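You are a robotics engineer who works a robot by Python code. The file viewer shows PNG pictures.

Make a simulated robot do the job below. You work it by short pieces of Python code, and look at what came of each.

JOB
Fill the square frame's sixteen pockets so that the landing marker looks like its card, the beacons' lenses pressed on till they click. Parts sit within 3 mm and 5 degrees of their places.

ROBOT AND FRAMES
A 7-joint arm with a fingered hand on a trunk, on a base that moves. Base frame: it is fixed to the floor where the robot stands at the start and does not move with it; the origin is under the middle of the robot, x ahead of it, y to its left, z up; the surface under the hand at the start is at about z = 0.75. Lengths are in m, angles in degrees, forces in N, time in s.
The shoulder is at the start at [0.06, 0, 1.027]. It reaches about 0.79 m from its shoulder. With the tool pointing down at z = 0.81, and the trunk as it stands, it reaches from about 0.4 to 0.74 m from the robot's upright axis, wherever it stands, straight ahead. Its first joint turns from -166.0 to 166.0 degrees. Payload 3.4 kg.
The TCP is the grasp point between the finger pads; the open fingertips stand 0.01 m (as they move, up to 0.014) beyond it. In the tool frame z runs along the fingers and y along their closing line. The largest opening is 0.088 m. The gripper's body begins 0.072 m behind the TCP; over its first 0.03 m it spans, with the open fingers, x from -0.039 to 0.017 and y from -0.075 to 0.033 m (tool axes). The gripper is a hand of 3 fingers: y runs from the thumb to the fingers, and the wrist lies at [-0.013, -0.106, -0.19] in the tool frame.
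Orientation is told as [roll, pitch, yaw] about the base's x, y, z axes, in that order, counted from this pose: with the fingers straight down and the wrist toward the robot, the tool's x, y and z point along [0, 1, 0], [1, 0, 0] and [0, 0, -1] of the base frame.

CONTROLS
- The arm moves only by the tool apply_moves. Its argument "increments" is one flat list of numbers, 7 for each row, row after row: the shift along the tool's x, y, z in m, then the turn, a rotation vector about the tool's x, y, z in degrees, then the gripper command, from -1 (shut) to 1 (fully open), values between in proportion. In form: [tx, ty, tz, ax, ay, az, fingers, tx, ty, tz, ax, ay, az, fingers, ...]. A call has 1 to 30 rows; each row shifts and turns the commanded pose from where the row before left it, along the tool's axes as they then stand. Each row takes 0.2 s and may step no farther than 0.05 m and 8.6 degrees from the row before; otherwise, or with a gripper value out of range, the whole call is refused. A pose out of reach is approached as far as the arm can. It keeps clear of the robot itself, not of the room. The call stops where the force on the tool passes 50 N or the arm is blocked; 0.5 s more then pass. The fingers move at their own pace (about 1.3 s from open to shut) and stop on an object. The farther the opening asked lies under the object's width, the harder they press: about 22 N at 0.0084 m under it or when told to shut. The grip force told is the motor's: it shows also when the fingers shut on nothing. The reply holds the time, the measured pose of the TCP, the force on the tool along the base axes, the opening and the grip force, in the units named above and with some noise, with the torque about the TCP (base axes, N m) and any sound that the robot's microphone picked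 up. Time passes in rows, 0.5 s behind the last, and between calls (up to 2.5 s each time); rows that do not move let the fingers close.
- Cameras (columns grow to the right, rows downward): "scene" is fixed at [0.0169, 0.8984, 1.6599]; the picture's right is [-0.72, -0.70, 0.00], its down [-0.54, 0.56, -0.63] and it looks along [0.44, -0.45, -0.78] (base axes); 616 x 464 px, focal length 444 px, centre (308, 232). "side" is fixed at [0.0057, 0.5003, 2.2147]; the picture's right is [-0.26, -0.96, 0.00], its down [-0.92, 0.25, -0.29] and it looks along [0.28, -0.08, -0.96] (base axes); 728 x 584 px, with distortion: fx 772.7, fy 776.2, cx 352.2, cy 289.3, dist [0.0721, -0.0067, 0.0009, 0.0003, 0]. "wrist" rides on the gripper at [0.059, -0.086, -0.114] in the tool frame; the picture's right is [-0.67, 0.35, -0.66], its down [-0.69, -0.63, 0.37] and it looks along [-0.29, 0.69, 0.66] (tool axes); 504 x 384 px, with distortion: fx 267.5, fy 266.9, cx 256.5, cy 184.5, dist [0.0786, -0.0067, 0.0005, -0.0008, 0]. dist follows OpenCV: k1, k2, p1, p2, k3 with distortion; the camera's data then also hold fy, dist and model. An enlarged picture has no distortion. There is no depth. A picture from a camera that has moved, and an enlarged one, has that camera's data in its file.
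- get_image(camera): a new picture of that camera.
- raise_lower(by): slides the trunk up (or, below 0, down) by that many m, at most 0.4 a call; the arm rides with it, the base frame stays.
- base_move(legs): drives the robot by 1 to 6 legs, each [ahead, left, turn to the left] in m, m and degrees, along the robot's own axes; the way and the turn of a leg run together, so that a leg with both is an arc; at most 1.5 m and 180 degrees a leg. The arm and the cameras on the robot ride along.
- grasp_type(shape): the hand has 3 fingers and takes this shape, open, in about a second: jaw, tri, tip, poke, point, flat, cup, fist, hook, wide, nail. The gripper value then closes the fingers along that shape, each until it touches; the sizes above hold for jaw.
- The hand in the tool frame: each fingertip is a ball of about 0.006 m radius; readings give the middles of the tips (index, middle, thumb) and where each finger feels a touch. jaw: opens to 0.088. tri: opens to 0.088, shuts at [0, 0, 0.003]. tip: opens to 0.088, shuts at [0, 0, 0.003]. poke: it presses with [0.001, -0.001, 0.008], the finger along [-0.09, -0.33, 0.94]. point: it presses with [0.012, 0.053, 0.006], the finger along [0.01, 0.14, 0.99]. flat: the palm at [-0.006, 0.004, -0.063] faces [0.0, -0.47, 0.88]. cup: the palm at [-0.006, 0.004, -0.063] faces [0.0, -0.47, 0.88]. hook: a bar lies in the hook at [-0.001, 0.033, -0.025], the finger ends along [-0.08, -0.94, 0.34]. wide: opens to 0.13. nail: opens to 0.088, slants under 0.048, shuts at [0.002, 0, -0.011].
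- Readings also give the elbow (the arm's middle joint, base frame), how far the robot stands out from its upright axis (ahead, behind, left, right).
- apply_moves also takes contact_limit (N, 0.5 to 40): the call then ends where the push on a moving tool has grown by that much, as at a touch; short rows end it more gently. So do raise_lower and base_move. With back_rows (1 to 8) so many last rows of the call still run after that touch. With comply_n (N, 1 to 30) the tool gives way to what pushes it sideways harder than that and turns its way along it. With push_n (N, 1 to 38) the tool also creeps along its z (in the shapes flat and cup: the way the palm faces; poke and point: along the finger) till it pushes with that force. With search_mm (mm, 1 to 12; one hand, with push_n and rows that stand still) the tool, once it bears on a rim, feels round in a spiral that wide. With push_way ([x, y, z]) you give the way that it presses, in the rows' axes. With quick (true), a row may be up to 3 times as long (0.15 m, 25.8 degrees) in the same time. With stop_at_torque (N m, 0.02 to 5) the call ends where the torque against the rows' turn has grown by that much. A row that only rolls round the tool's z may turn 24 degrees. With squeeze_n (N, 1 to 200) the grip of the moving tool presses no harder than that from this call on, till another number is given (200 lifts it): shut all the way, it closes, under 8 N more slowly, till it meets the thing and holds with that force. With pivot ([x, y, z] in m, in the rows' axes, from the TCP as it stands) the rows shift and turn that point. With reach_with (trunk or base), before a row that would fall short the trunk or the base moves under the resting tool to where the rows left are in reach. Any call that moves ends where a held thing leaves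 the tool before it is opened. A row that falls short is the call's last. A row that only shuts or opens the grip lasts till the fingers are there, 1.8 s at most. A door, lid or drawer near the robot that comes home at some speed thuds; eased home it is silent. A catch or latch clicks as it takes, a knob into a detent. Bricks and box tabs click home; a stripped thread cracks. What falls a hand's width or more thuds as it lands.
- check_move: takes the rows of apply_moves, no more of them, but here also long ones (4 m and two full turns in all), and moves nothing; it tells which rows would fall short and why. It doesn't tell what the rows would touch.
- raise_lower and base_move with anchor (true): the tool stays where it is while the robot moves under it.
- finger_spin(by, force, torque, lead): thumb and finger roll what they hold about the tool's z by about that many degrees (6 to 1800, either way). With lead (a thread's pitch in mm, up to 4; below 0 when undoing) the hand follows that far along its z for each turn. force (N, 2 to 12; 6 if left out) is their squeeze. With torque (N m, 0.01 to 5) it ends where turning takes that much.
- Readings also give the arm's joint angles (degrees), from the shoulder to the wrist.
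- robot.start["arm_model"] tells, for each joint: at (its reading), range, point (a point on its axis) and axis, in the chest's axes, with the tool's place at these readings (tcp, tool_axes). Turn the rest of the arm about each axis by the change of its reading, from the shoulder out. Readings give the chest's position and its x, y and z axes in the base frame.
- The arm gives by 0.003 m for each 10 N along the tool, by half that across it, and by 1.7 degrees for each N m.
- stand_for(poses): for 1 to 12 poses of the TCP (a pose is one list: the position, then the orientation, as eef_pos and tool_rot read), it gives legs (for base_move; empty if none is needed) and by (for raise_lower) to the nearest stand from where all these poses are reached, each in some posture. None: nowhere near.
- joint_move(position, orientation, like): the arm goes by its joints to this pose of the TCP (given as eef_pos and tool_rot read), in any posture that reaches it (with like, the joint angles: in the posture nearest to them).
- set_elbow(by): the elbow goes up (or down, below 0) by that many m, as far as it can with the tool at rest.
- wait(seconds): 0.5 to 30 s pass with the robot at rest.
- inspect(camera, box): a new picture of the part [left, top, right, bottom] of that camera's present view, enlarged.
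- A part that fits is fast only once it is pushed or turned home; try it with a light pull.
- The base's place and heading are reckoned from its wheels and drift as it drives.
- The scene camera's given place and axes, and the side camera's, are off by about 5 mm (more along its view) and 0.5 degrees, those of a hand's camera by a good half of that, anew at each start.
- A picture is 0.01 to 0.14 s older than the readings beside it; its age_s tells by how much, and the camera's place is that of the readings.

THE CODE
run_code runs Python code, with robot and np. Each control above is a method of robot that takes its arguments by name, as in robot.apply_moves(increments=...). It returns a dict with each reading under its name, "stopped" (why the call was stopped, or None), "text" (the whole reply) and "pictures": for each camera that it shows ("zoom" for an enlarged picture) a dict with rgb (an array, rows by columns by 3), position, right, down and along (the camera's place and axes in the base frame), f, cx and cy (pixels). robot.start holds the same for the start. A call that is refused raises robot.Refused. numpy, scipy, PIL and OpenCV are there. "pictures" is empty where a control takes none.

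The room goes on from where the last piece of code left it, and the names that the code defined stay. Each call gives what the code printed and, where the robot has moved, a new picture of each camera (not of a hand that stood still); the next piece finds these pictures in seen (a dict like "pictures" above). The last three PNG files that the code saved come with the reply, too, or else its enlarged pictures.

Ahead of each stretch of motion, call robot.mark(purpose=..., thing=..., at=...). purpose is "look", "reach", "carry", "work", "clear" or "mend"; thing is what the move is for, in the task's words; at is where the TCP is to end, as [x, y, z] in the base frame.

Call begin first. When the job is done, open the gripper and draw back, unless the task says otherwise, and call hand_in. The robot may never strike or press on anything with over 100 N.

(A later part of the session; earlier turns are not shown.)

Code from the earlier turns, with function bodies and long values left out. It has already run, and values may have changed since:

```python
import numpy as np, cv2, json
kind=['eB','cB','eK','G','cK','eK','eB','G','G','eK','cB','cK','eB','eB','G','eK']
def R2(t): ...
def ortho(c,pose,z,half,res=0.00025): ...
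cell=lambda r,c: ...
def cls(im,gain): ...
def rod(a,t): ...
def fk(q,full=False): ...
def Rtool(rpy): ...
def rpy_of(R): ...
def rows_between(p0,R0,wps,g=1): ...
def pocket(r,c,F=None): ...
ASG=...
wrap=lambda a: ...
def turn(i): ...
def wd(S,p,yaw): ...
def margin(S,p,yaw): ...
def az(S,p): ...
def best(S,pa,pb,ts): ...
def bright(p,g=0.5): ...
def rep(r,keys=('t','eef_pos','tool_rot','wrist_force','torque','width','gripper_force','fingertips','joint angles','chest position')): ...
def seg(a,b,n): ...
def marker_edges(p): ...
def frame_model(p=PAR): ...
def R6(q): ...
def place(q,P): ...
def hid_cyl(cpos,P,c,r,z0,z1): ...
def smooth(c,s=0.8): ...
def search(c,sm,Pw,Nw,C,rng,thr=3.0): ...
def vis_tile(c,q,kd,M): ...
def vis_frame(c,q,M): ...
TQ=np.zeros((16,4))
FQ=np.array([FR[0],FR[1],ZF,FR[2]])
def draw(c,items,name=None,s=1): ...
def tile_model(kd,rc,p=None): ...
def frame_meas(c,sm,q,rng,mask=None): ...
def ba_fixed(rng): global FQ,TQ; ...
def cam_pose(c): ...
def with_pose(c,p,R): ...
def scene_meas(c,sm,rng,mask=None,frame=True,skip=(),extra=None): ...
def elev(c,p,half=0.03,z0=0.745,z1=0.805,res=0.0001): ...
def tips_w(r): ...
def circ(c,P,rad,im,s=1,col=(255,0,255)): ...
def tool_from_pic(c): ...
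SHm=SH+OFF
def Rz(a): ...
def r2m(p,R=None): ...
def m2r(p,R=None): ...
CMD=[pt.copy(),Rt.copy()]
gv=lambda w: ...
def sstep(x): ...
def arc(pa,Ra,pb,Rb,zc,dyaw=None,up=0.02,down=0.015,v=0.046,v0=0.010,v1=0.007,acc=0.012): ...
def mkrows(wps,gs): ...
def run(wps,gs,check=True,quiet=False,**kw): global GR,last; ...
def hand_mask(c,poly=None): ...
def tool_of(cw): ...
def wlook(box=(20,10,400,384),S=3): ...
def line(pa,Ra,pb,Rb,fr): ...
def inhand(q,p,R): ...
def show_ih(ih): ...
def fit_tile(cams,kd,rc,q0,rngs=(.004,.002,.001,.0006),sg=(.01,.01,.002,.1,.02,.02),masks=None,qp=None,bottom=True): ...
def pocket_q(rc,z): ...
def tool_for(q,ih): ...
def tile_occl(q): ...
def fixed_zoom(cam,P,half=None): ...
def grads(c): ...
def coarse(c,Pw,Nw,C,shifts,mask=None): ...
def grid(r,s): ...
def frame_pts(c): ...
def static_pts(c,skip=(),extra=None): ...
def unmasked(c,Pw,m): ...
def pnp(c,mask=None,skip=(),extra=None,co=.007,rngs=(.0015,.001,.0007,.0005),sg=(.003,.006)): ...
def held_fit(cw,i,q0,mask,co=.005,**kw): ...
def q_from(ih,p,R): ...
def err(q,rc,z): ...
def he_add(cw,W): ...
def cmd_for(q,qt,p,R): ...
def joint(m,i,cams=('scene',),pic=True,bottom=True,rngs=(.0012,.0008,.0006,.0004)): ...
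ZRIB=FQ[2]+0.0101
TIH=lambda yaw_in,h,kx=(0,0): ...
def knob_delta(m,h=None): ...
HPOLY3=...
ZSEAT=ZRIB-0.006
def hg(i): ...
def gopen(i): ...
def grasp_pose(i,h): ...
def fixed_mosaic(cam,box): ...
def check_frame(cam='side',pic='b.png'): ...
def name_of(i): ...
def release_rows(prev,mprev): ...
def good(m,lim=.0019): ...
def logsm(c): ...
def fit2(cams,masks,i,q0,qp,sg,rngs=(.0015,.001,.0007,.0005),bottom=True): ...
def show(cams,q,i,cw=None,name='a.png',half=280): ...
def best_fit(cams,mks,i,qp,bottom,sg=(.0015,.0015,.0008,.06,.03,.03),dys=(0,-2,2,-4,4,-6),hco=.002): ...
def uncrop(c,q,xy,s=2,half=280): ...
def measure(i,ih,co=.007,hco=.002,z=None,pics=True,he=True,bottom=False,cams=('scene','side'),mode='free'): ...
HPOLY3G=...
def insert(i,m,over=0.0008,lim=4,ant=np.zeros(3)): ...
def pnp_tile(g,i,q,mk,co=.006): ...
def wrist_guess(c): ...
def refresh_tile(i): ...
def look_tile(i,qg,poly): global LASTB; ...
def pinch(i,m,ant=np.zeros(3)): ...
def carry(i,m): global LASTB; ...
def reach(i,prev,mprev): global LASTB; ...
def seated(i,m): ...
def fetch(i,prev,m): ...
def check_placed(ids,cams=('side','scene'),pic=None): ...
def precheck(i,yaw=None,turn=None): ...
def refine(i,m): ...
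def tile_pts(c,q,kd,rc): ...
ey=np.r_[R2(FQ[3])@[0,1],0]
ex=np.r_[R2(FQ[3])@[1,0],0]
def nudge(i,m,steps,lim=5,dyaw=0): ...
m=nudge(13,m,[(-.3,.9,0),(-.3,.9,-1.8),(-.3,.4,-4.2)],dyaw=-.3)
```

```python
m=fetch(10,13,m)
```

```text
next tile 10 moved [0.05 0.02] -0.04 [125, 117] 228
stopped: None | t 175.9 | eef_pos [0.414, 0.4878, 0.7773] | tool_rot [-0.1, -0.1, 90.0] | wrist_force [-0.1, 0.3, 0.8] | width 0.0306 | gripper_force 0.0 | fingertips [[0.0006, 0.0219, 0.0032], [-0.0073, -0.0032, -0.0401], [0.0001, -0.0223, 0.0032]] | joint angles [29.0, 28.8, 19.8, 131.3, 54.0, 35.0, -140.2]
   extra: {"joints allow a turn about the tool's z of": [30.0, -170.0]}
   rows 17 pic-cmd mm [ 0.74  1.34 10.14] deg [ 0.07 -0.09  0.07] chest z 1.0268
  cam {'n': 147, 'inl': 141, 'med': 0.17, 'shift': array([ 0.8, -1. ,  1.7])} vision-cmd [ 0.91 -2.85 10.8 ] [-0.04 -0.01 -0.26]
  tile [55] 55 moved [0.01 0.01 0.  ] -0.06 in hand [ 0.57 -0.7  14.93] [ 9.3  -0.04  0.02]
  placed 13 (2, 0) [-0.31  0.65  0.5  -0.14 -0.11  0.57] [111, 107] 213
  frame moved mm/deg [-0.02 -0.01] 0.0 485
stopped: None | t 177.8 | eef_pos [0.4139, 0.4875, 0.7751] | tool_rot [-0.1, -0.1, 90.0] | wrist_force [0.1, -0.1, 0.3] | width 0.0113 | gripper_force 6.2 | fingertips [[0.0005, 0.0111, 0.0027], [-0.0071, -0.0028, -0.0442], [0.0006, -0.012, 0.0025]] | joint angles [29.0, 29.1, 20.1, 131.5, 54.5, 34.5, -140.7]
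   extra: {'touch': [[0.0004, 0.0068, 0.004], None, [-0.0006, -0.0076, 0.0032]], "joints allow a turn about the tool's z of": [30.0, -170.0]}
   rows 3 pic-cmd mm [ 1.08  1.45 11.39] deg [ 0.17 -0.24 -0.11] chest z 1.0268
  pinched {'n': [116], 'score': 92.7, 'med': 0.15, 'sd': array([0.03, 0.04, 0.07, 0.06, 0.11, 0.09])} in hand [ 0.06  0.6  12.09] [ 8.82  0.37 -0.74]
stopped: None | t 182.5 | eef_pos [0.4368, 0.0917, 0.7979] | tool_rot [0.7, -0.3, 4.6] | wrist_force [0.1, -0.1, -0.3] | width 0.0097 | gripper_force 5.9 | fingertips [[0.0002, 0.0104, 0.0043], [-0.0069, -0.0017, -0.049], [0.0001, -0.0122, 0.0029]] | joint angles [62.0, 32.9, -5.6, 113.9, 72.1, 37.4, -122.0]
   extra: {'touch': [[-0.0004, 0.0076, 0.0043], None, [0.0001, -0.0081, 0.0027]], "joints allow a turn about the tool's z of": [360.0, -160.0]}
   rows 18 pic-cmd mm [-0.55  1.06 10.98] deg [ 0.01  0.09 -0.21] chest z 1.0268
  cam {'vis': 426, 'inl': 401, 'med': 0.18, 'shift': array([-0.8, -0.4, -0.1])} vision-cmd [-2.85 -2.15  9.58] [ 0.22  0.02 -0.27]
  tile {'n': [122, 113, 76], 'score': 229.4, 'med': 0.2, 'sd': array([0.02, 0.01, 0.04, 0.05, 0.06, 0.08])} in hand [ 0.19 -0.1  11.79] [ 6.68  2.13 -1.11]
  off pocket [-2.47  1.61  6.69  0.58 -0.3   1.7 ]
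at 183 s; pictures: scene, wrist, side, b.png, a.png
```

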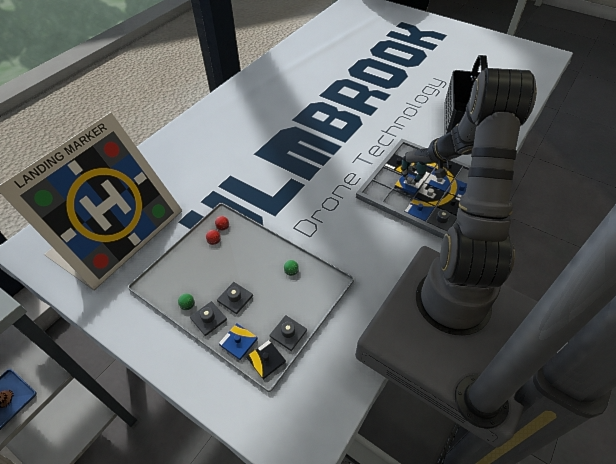

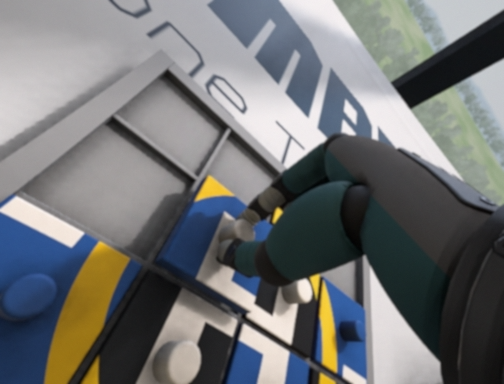

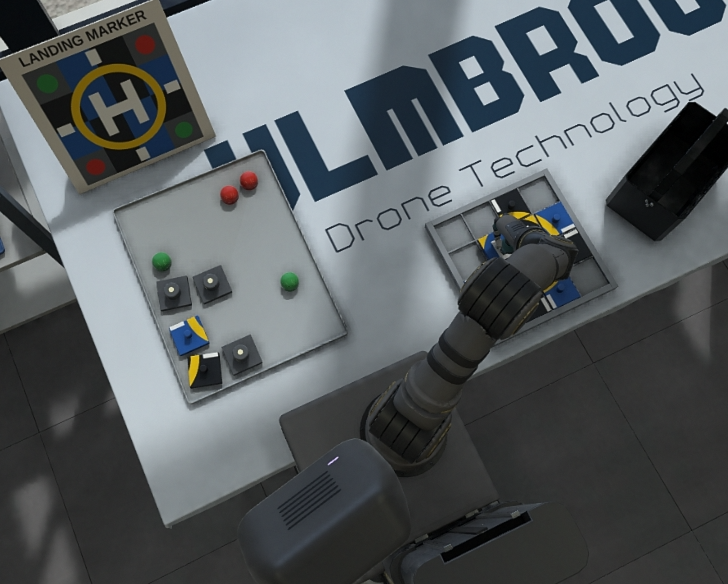

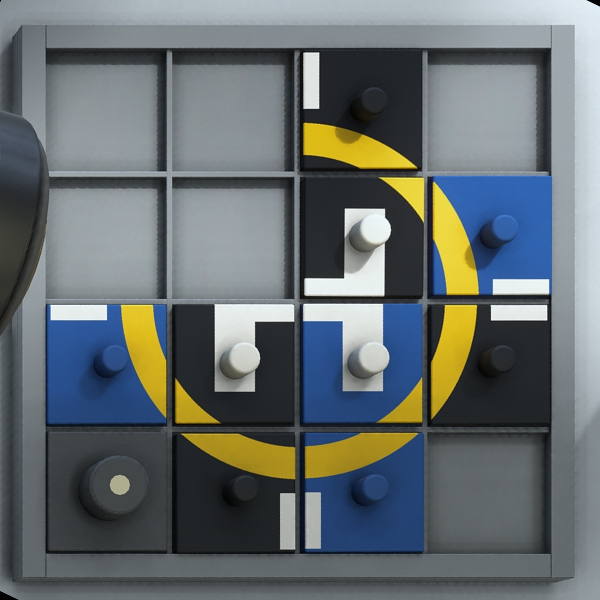

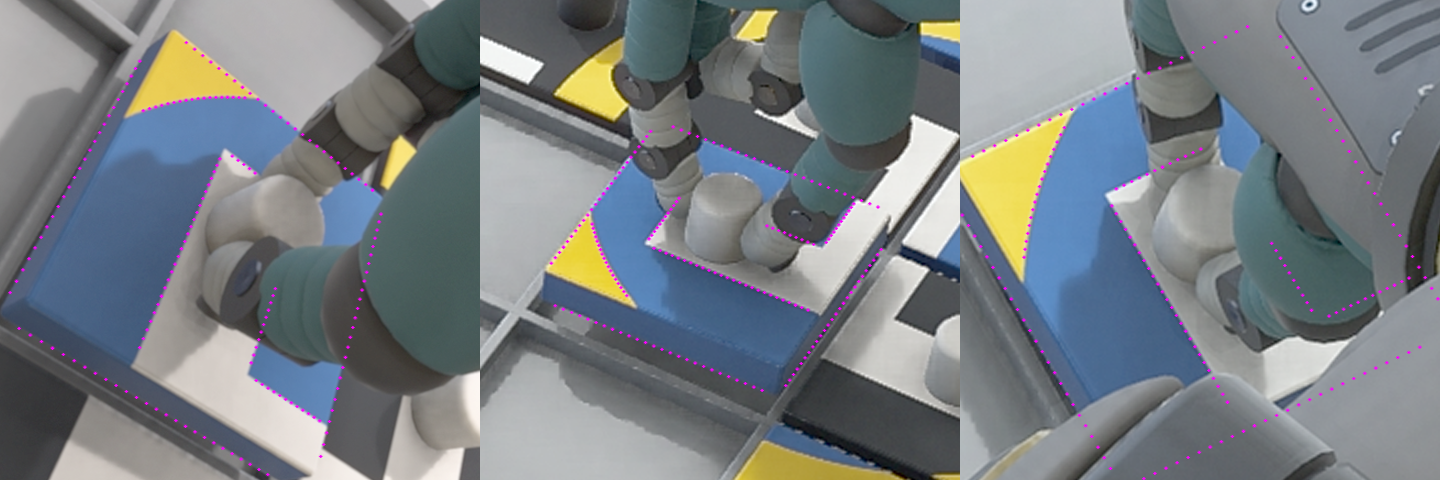

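```python
m=insert(10,m,ant=np.array([.0004,.0001,0]),over=.0012)
print(precheck(15))
```

```text
stopped: None | t 184.0 | eef_pos [0.4406, 0.0904, 0.7851] | tool_rot [0.9, -2.2, 4.0] | wrist_force [0.4, 0.5, 1.6] | width 0.0097 | gripper_force 5.7 | fingertips [[0.0001, 0.0104, 0.0028], [-0.0069, -0.0017, -0.049], [-0.0001, -0.0135, 0.0025]] | joint angles [64.1, 35.6, -3.9, 113.4, 76.7, 37.3, -127.2]
   extra: {'touch': [[0.0003, 0.0069, 0.0028], None, [0.0007, -0.0091, 0.0046]], "joints allow a turn about the tool's z of": [360.0, -160.0]}
   rows 5 pic-cmd mm [ 0.89  1.16 10.71] deg [-0.03  0.08 -0.11] chest z 1.0268
  cam {'vis': 410, 'inl': 392, 'med': 0.17, 'shift': array([-1.9, -0.5,  1.2])} vision-cmd [-2.03 -2.08 11.45] [ 0.17 -0.06 -0.21]
  tile {'n': [66, 79, 61], 'score': 162.5, 'med': 0.11, 'sd': array([0.03, 0.02, 0.04, 0.07, 0.06, 0.1 ])} in hand [-0.07 -0.74 11.56] [ 7.06  0.63 -2.21]
  off pocket [-0.2  -0.35  0.87  0.42 -1.06 -1.65]
  settled by [0.82 0.07 1.87] joints [ 2.1  2.7  1.7 -0.5  4.6 -0.1 -5.2]
every row is in reach
at 184 s; pictures: scene, wrist, side, a.png
```

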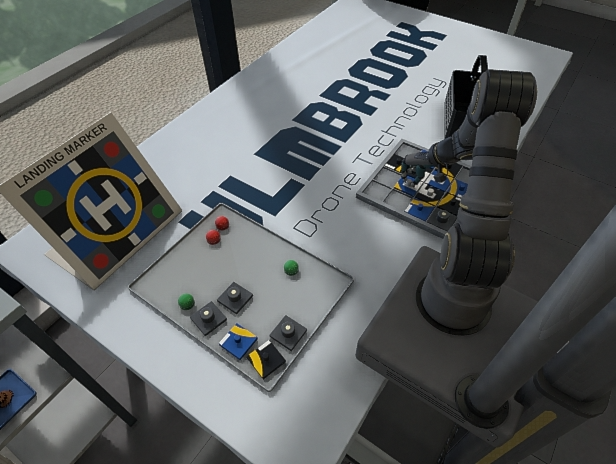

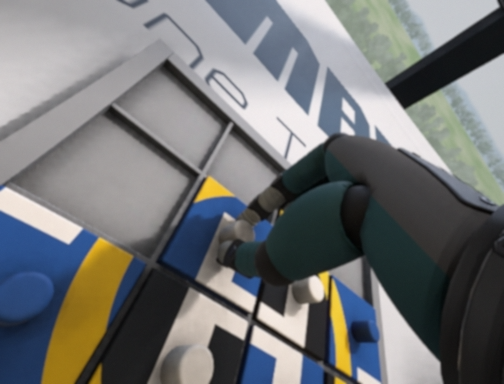

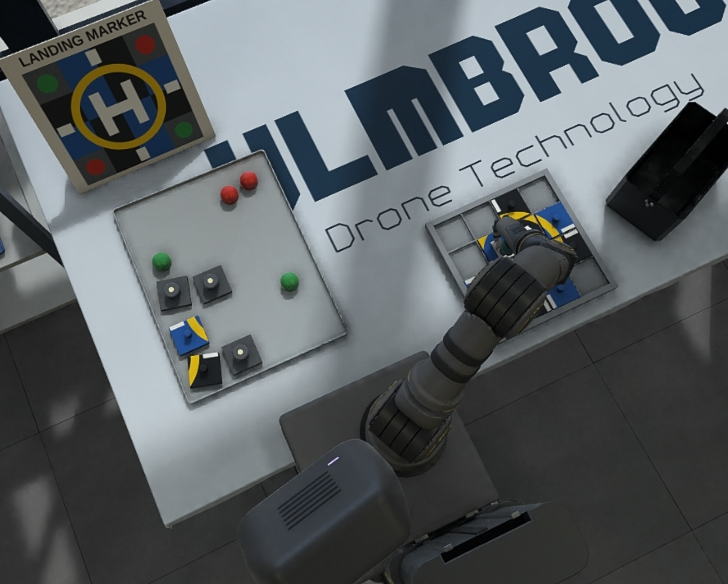

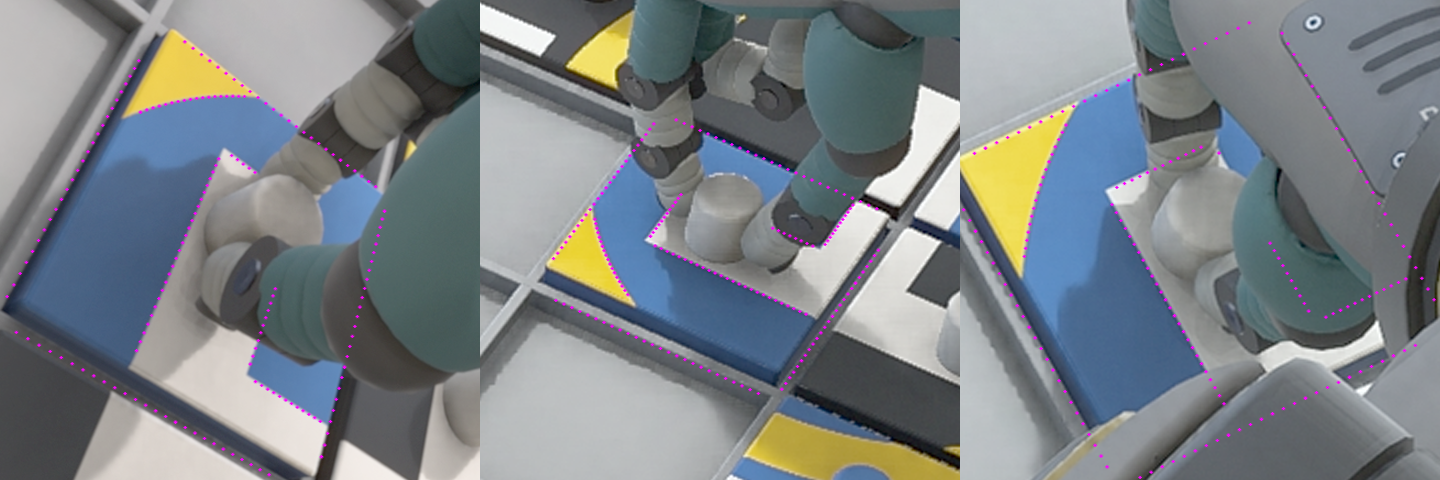

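```python
m=fetch(15,10,m)
```

```text
next tile 15 moved [-0.02 -0.03] 0.03 [117, 118] 231
stopped: None | t 190.9 | eef_pos [0.3513, 0.7033, 0.7791] | tool_rot [0.2, 0.0, 79.9] | wrist_force [0.0, 0.3, -0.1] | width 0.031 | gripper_force 0.0 | fingertips [[-0.0005, 0.022, 0.0027], [-0.0071, -0.0031, -0.0394], [0.001, -0.0219, 0.0029]] | joint angles [20.8, 49.9, 58.8, 129.0, 61.1, -13.5, -116.6]
   extra: {"joints allow a turn about the tool's z of": [340.0, -190.0]}
   rows 24 pic-cmd mm [ 1.49  1.97 11.94] deg [ 0.07  0.22 -0.02] chest z 1.0257
  cam {'n': 177, 'inl': 163, 'med': 0.23, 'shift': array([ 1.6,  0.9, -0.5])} vision-cmd [ 2.09 -0.9  10.49] [-0.03  0.3  -0.33]
  tile [25] 24 moved [-0.16  0.15  0.02] 0.12 in hand [ 2.43 -2.64 14.54] [94.43 -0.09 -0.29]
  placed 10 (1, 1) [-0.45 -0.35  0.02  0.39  0.27 -0.23] [127, 73] 196
  frame moved mm/deg [-0.02 -0.  ] 0.0 471
stopped: None | t 193.1 | eef_pos [0.3477, 0.7033, 0.7753] | tool_rot [0.2, 0.0, 79.9] | wrist_force [0.7, -0.3, 1.1] | width 0.0109 | gripper_force 6.1 | fingertips [[0.001, 0.0096, 0.0036], [-0.0071, -0.0032, -0.0426], [0.0005, -0.0128, 0.0023]] | joint angles [21.4, 51.2, 59.3, 129.4, 59.5, -14.7, -115.8]
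   extra: {'touch': [[0.0016, 0.0062, 0.0031], None, [0.0001, -0.0068, 0.0022]], "joints allow a turn about the tool's z of": [340.0, -190.0]}
   rows 3 pic-cmd mm [ 1.09  1.28 11.16] deg [ 0.06  0.16 -0.13] chest z 1.0257
  pinched {'n': [74], 'score': 65.5, 'med': 0.07, 'sd': array([0.05, 0.03, 0.06, 0.1 , 0.12, 0.23])} in hand [-0.28 -0.04 12.24] [97.56 -0.52 -0.38]
stopped: None | t 199.0 | eef_pos [0.4251, 0.1531, 0.7994] | tool_rot [0.4, 0.4, -84.1] | wrist_force [0.6, 0.3, 0.0] | width 0.0093 | gripper_force 5.8 | fingertips [[0.0008, 0.0103, 0.0038], [-0.0072, -0.0018, -0.0494], [0.0011, -0.0122, 0.0023]] | joint angles [67.6, 26.9, 34.2, 131.8, 89.2, -43.5, -44.6]
   extra: {'touch': [[0.0006, 0.0072, 0.0031], None, [0.0007, -0.0071, 0.0019]], "joints allow a turn about the tool's z of": [300.0, -270.0]}
   rows 27 pic-cmd mm [-0.52  1.   10.78] deg [ 0.01  0.21 -0.07] chest z 1.0258
  cam {'vis': 534, 'inl': 434, 'med': 0.32, 'shift': array([ 0.5, -0.2,  0.6])} vision-cmd [-1.23 -2.11 10.72] [-0.02  0.03 -0.22]
  tile {'n': [32, 102, 4], 'score': 100.5, 'med': 0.22, 'sd': array([0.03, 0.06, 0.05, 0.08, 0.1 , 0.11])} in hand [ 0.39  0.01 12.46] [96.85  1.5   0.02]
  off pocket [-0.65 -0.4   7.61  2.07  2.02 -0.19]
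     other [-0.71 -0.55  7.12  2.89  2.98 -0.96] 98.4
     other [-0.77 -0.54  7.49  2.69  2.09 -0.98] 98.2
     other [-0.76 -0.59  7.43  2.79  2.16 -1.11] 95.8
     other [-0.71 -0.52  7.13  2.89  3.02 -1.01] 95.5
at 199 s; pictures: scene, wrist, side, b.png, a.png
```

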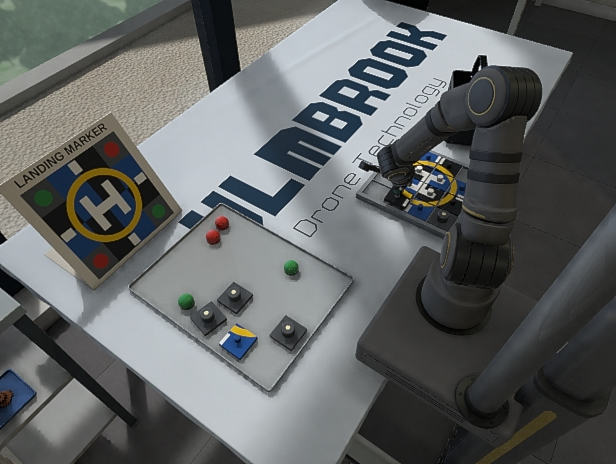

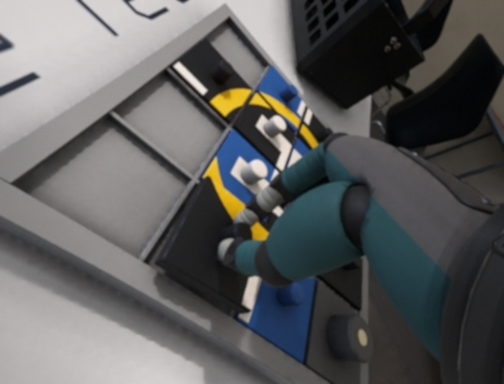

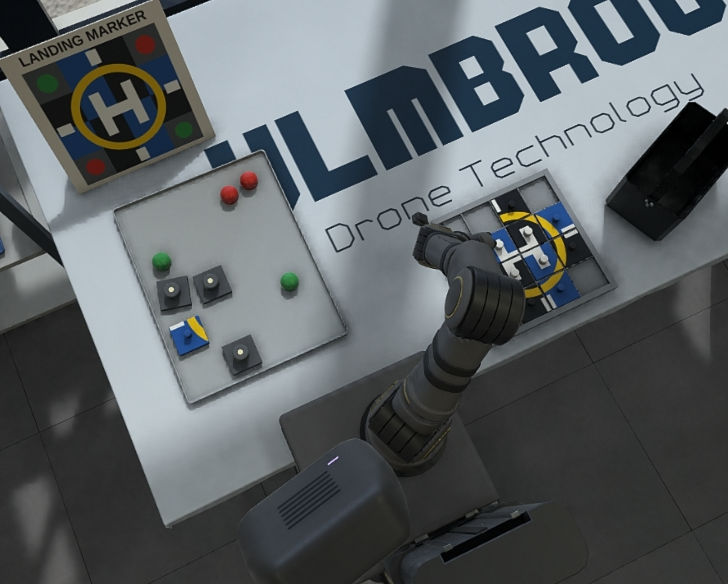

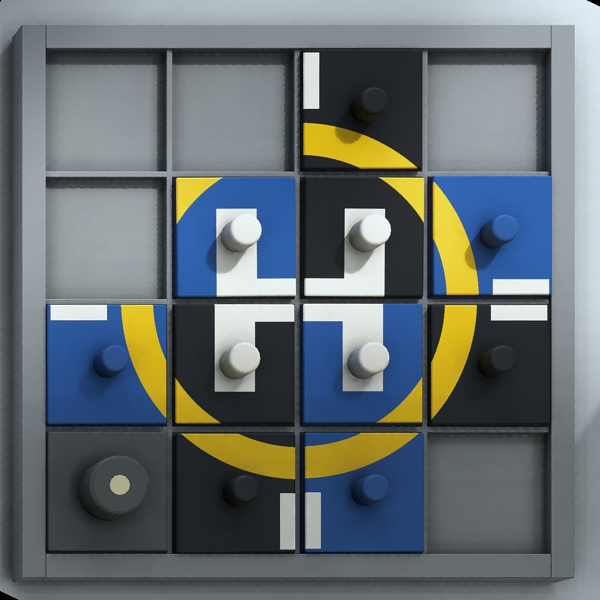

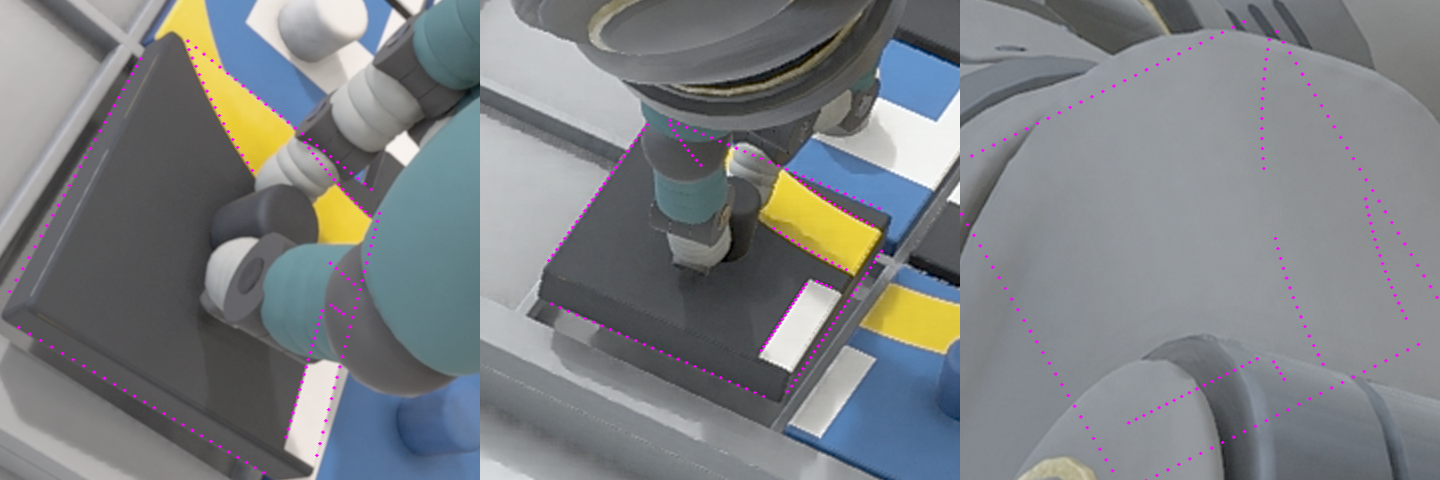

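```python
_tp3=tile_pts
def dense_pts(c,q,kd,rc):
    P,N,C,K=_tp3(c,q,kd,rc); C=C.copy(); C[K==6]=0
    k=(K==1)|(K==6); Tn=np.cross(N[k],[0,0,1.])*.00104
    return np.vstack([P,P[k]+Tn]),np.vstack([N,N[k]]),np.vstack([C,C[k]]),np.r_[K,K[k]]
def sharp_fit(i,m,n=14,seed=0):
    global tile_pts
    W=wlook(box=(150,165,290,325),S=5); cw=with_pose(W,*cam_pose(m['cw'])); zs=[fixed_zoom('scene',m['q'][:3])]; mks=[hand_mask(cw,HPOLY3 if kind[i]!='G' else HPOLY3G),None]
    rs=np.random.RandomState(seed); out=[]; tile_pts=dense_pts
    try:
        for k in range(n):
            q=m['q']+(rs.randn(6)*[.0003,.0003,.0003,.01,.012,.012] if k else 0); out.append(fit2([cw]+zs,mks,i,q,m['q'],(.001,.001,.0008,.04,.04,.04),rngs=(.0008,.0006,.0005,.0004)))
    finally: tile_pts=_tp3
    out.sort(key=lambda o:-o[1]['score'])
    for q,inf in out[:5]: print('  ',err(q,ASG[i],ZRIB),inf['n'],inf['score'])
    q=np.mean([o[0] for o in out[:3]],0); b=dict(cw); b['rgb']=np.clip(bright(cw,.5).astype(float)*1.9-70,0,255).astype(np.uint8)
    draw(b,[(place(q,tile_pts(cw,q,kind[i],ASG[i])[0]),(255,0,255))],'a.png'); return q
q=sharp_fit(15,m)
```

```text
[-0.75 -0.06  7.61  2.79  2.79 -1.17] [134, 153] 210.3
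   [-0.76 -0.06  7.61  2.77  2.79 -1.14] [133, 156] 209.9
   [-0.76 -0.06  7.59  2.77  2.78 -1.15] [131, 152] 206.8
   [-0.67 -0.01  7.91  3.01  2.04 -1.23] [132, 141] 194.2
   [-0.68 -0.01  7.9   3.    2.05 -1.25] [133, 138] 192.5
at 199 s; pictures: a.png
```

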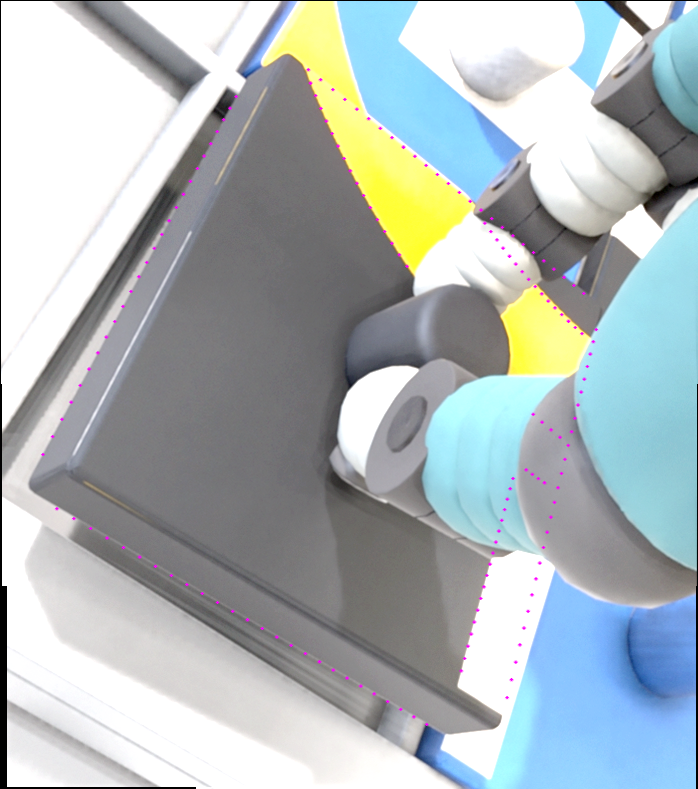

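```python
m['q']=q; m['ih']=inhand(q,m['p'],m['R'])
m=insert(15,m,ant=np.array([.0003,.0002,0]),over=.0012)
print(precheck(7),precheck(12))
```

```text
stopped: None | t 200.4 | eef_pos [0.4263, 0.1535, 0.7851] | tool_rot [-1.1, -2.0, -86.8] | wrist_force [-0.5, 0.1, 1.3] | width 0.0093 | gripper_force 6.0 | fingertips [[0.0008, 0.0103, 0.0038], [-0.0072, -0.0018, -0.0494], [0.0011, -0.0122, 0.0023]] | joint angles [63.7, 31.5, 32.6, 130.0, 87.1, -49.3, -39.2]
   extra: {'touch': [[0.0004, 0.0069, 0.0031], None, [0.0008, -0.006, 0.0019]], "joints allow a turn about the tool's z of": [290.0, -270.0]}
   rows 5 pic-cmd mm [-0.28 -1.35 12.38] deg [ 0.1   0.11 -0.01] chest z 1.0258
  cam {'vis': 531, 'inl': 396, 'med': 0.29, 'shift': array([0.1, 0.7, 1. ])} vision-cmd [-1.21 -2.34 12.08] [ 0.12 -0.07 -0.1 ]
  tile {'n': [24, 60, 1], 'score': 72.2, 'med': 0.12, 'sd': array([0.03, 0.11, 0.05, 0.07, 0.18, 0.11])} in hand [ 0.47 -0.52 12.47] [97.17  1.14 -0.64]
  off pocket [-0.11 -0.21  0.15 -0.3  -0.97  1.55]
  settled by [ 0.02 -0.23  1.36] joints [-3.9  4.6 -1.6 -1.8 -2.1 -5.8  5.4]
every row is in reach every row is in reach
at 200 s; pictures: scene, wrist, side, a.png
```

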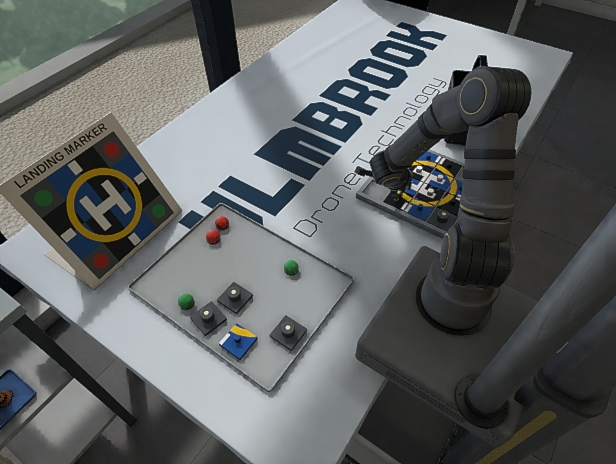

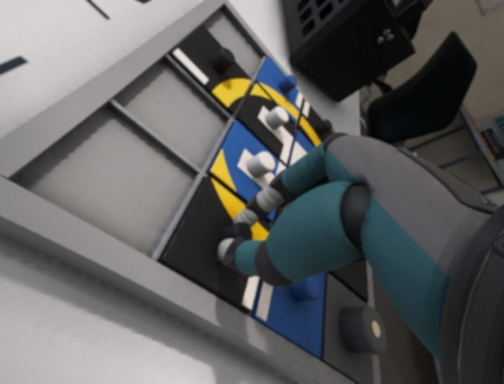

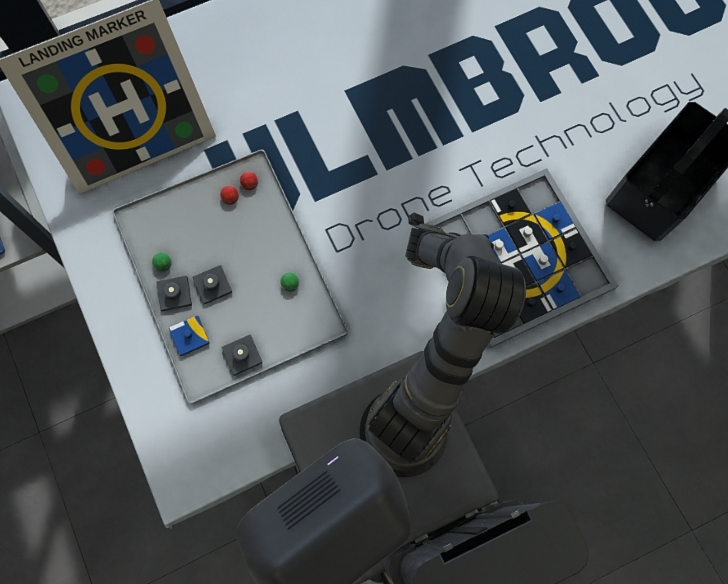

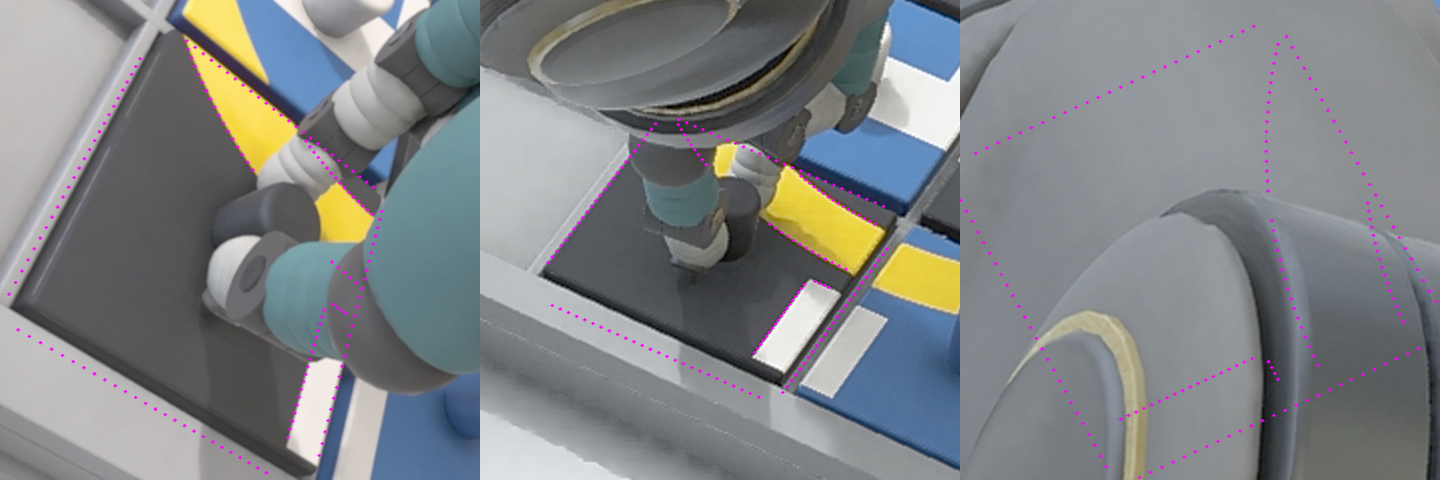

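```python
m=fetch(7,15,m)
q=sharp_fit(7,m)
```

```text
next tile 7 moved [0.06 0.02] -0.04 [115, 150] 238
stopped: None | t 206.2 | eef_pos [0.5132, 0.6542, 0.7784] | tool_rot [0.0, 0.0, 29.8] | wrist_force [0.3, -0.5, -0.8] | width 0.0451 | gripper_force 0.1 | fingertips [[0.0004, 0.0289, 0.004], [-0.0084, -0.0026, -0.0389], [-0.0013, -0.0306, 0.0017]] | joint angles [21.1, 52.0, 52.9, 115.0, 63.3, -32.9, -86.2]
   extra: {"joints allow a turn about the tool's z of": [160.0, -20.0]}
   rows 22 pic-cmd mm [-0.24  1.2   9.23] deg [-0.08 -0.08 -0.09] chest z 1.027
  cam {'n': 245, 'inl': 227, 'med': 0.21, 'shift': array([ 1.1, -1.1,  1.8])} vision-cmd [-0.02 -2.61 10.17] [-0.02  0.02 -0.25]
  tile [57] 54 moved [ 0.85 -0.37 -0.71] 0.1 in hand [-0.36 -0.13 16.8 ] [-20.21  -0.2   -1.02]
  placed 15 (1, 0) [-0.15 -0.3   0.21  0.05 -0.36 -0.25] [120, 101] 221
  frame moved mm/deg [-0.03 -0.01] 0.01 451
stopped: None | t 208.3 | eef_pos [0.5148, 0.6526, 0.7756] | tool_rot [0.0, 0.0, 29.8] | wrist_force [-0.2, 0.4, 0.0] | width 0.0267 | gripper_force 6.2 | fingertips [[-0.0003, 0.0168, 0.0021], [-0.0079, -0.0037, -0.0425], [-0.0006, -0.02, 0.0015]] | joint angles [20.9, 52.3, 52.6, 114.6, 63.1, -32.7, -86.4]
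   extra: {'touch': [[0.0006, 0.0128, 0.0028], None, [0.0007, -0.0166, 0.0015]], "joints allow a turn about the tool's z of": [160.0, -20.0]}
   rows 3 pic-cmd mm [ 1.38  0.18 10.88] deg [-0.01 -0.01 -0.09] chest z 1.027
  pinched {'n': [70], 'score': 50.2, 'med': 0.18, 'sd': array([0.05, 0.02, 0.07, 0.08, 0.15, 0.11])} in hand [ 1.6  -1.02 13.68] [-19.98  -0.14  -0.63]
stopped: None | t 215.9 | eef_pos [0.3392, -0.0582, 0.8014] | tool_rot [0.6, 0.3, 31.3] | wrist_force [-0.7, 0.0, 0.3] | width 0.0265 | gripper_force 6.3 | fingertips [[-0.0003, 0.0168, 0.0021], [-0.007, -0.0023, -0.0489], [-0.0007, -0.0195, 0.0019]] | joint angles [95.2, 60.1, 16.7, 63.9, 21.6, 70.5, -116.3]
   extra: {'touch': [[0.0009, 0.0141, 0.0036], None, [0.0009, -0.0157, 0.0021]], "joints allow a turn about the tool's z of": [100.0, -40.0]}
   rows 26 pic-cmd mm [ 0.18 -0.29 11.93] deg [-0.07  0.1  -0.03] chest z 1.0269
  cam {'vis': 596, 'inl': 547, 'med': 0.15, 'shift': array([-0.7, -0.5,  0.1])} vision-cmd [-1.82 -2.96 11.01] [ 0.12  0.1  -0.18]
  tile {'n': [81, 131, 144], 'score': 267.9, 'med': 0.23, 'sd': array([0.02, 0.01, 0.03, 0.04, 0.06, 0.06])} in hand [ 1.96 -0.88 13.77] [-20.77   0.6   -1.83]
  off pocket [ 0.11  0.88  8.36  0.02 -1.28  0.09]
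   [-0.03  0.9   8.27 -0.17 -1.13  0.42] [148, 184] 259.7
   [-0.03  0.9   8.28 -0.18 -1.15  0.41] [146, 182] 258.1
   [-0.02  0.9   8.26 -0.18 -1.14  0.4 ] [143, 182] 255.5
   [-0.03  0.9   8.28 -0.18 -1.15  0.43] [141, 189] 251.6
   [-0.02  0.89  8.29 -0.18 -1.1   0.32] [142, 188] 251.3
at 216 s; pictures: scene, wrist, side, b.png, a.png
```

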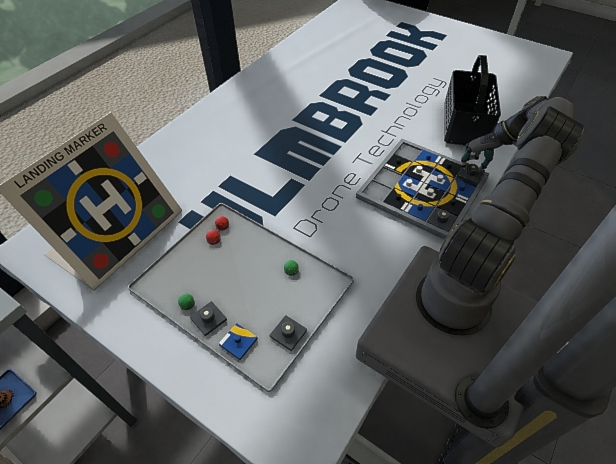

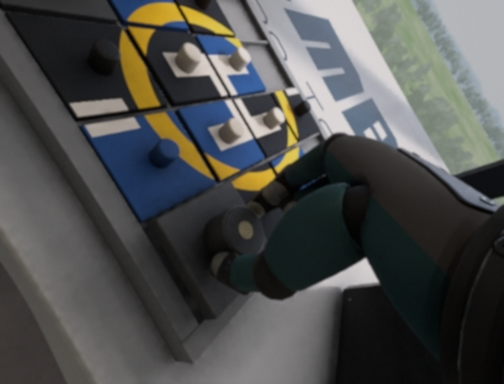

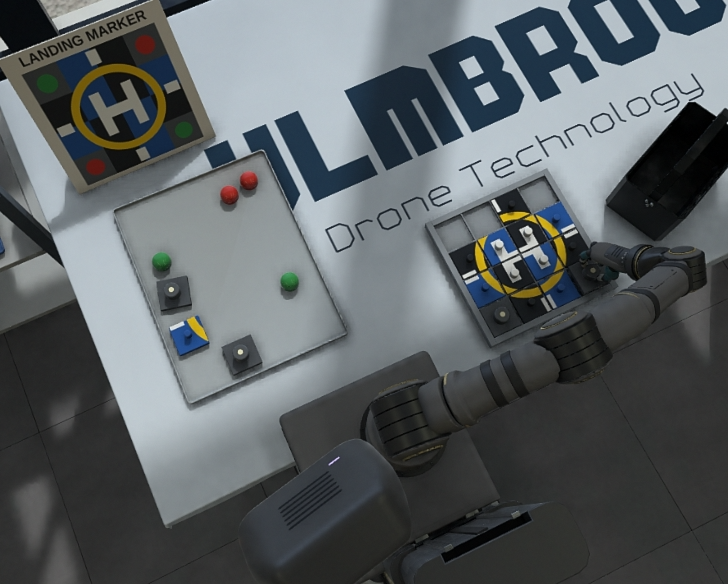

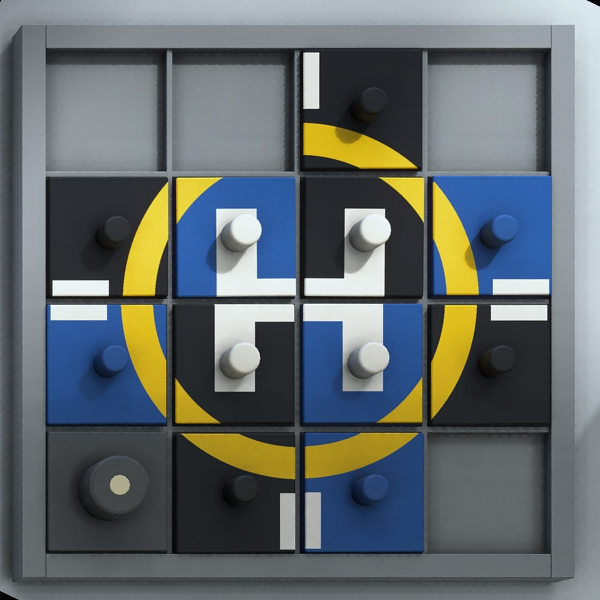

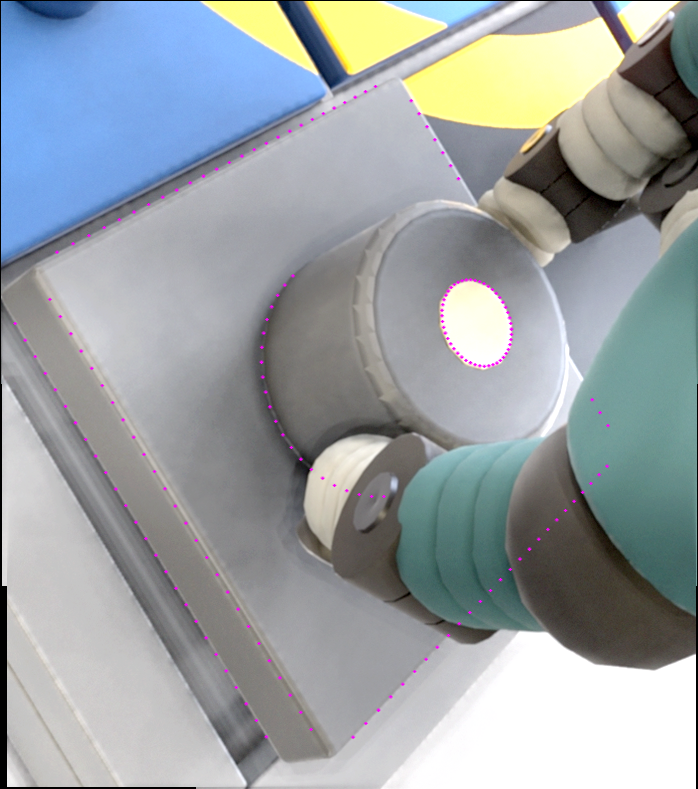

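```python
m['q']=(q+m['q'])/2; m['ih']=inhand(m['q'],m['p'],m['R'])
m=insert(7,m,ant=np.array([.0003,.0001,0]),over=.0012)
print(precheck(12),precheck(8))
for y,t in ((100,-89),(100,-179),(110,-89),(90,-89),(90,-179)): print(y,t,round(margin(SHm,TQ[14],y),3),round(margin(SHm,pocket_q((0,3),0),y+t),3),precheck(14,y,t)[:90])
```

```text
stopped: stopped in row 5: the force on the tool changed by as much as was asked; the commanded pose now lies on the row's line, as far along as the tool got | t 217.8 | eef_pos [0.3398, -0.0591, 0.7895] | tool_rot [1.9, -0.7, 31.4] | wrist_force [-0.4, -2.1, 0.3] | width 0.0267 | gripper_force 6.2 | fingertips [[-0.0003, 0.0168, 0.0021], [-0.007, -0.0023, -0.0489], [0.0005, -0.0207, 0.002]] | joint angles [94.9, 63.4, 16.4, 60.6, 21.5, 71.9, -116.1]
   extra: {'touch': [[0.0008, 0.0128, 0.0024], None, [0.0007, -0.016, 0.0019]], "joints allow a turn about the tool's z of": [100.0, -30.0], 'stopped in row 5': "the force on the tool changed by as much as was asked; the commanded pose now lies on the row's line, as far along as the tool got"}
   rows 5 pic-cmd mm [ 0.82  1.32 15.42] deg [ 0.15  0.23 -0.02] chest z 1.0268
  cam {'vis': 572, 'inl': 524, 'med': 0.15, 'shift': array([-1. , -0.9, -0.2])} vision-cmd [-1.34 -2.47 14.2 ] [ 0.36  0.26 -0.26]
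  tile {'n': [56, 99, 97], 'score': 192.7, 'med': 0.18, 'sd': array([0.02, 0.02, 0.04, 0.05, 0.08, 0.07])} in hand [ 1.92 -0.98 13.06] [-20.82  -0.92   1.89]
  off pocket [ 0.16  0.32  2.75 -0.04  4.13  0.62]
  settled by [0.48 0.48 0.7 ] joints [-0.3  3.3 -0.3 -3.3 -0.1  1.4  0.2]
every row is in reach every row is in reach
100 -89 0.064 0.046 every row is in reach
100 -179 0.064 0.101 every row is in reach
110 -89 0.082 0.028 every row is in reach
90 -89 0.046 0.063 every row is in reach
90 -179 0.046 0.089 every row is in reach
at 218 s; pictures: scene, wrist, side, a.png
```

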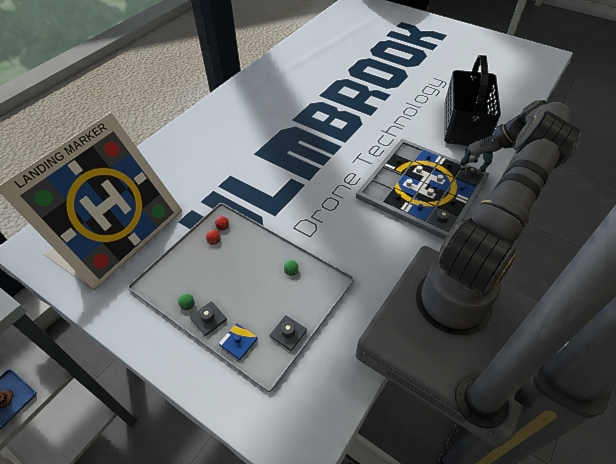

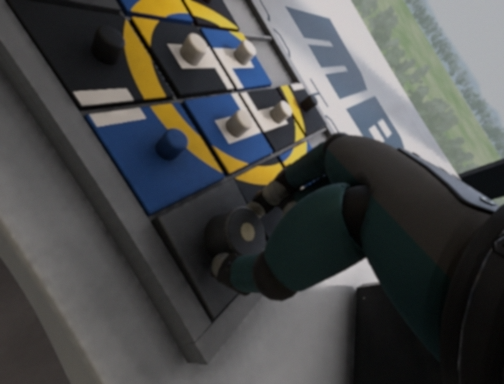

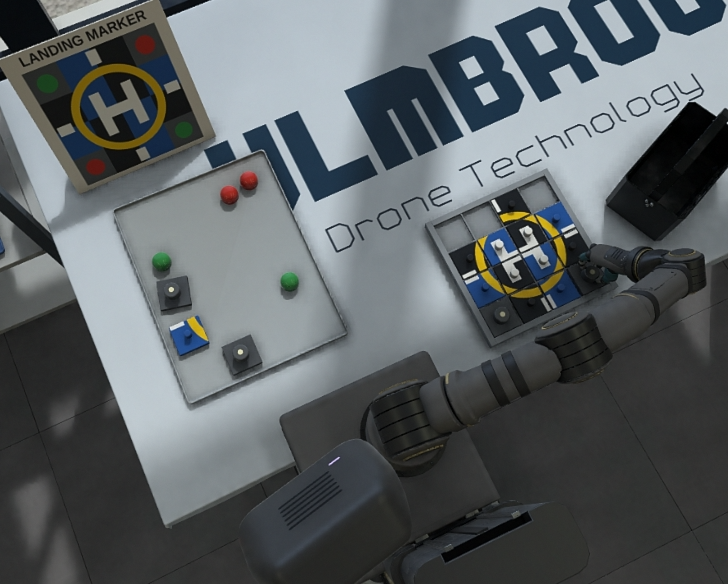

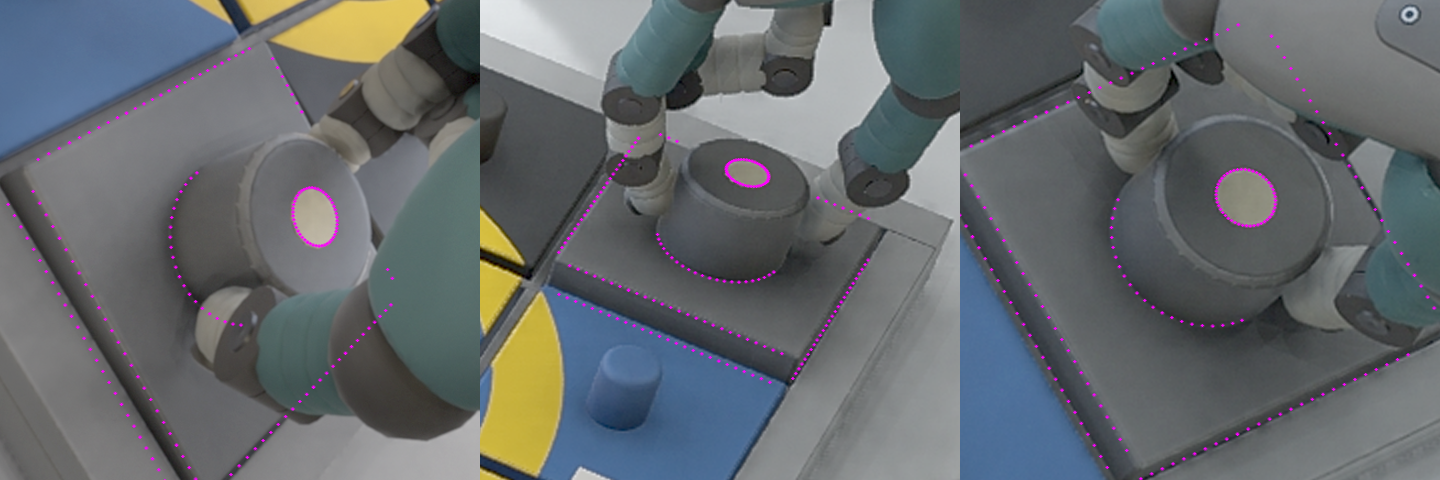

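```python
m=nudge(7,m,[(-.1,-1.2,0),(-.1,-1.0,-1.6),(-.1,-.3,-3.6)])
```

```text
stopped: None | t 218.8 | eef_pos [0.3396, -0.0607, 0.7881] | tool_rot [1.8, -0.7, 31.4] | wrist_force [1.3, -2.5, 4.8] | width 0.0267 | gripper_force 6.0 | fingertips [[-0.0003, 0.0168, 0.0021], [-0.007, -0.0023, -0.0489], [-0.0004, -0.0204, 0.0019]] | joint angles [94.9, 63.6, 16.4, 60.5, 21.5, 71.8, -116.2]
   extra: {'touch': [[0.0011, 0.0132, 0.003], None, [0.0011, -0.0156, 0.0021]], "joints allow a turn about the tool's z of": [240.0, -30.0]}
   rows 3 pic-cmd mm [-0.74 -0.26 16.23] deg [ 0.09  0.23 -0.11] chest z 1.027
  cam {'vis': 564, 'inl': 520, 'med': 0.16, 'shift': array([-0.6,  0.2, -0.4])} vision-cmd [-1.66 -2.57 14.31] [ 0.34  0.22 -0.26]
  tile {'n': [61, 103, 98], 'score': 211.4, 'med': 0.18, 'sd': array([0.02, 0.01, 0.03, 0.04, 0.06, 0.07])} in hand [ 1.85 -0.96 12.42] [-20.8   -0.71   1.49]
  off pocket [-0.14 -0.17  2.38 -0.01  3.66  0.56]
at 219 s; pictures: scene, wrist, side, a.png
```

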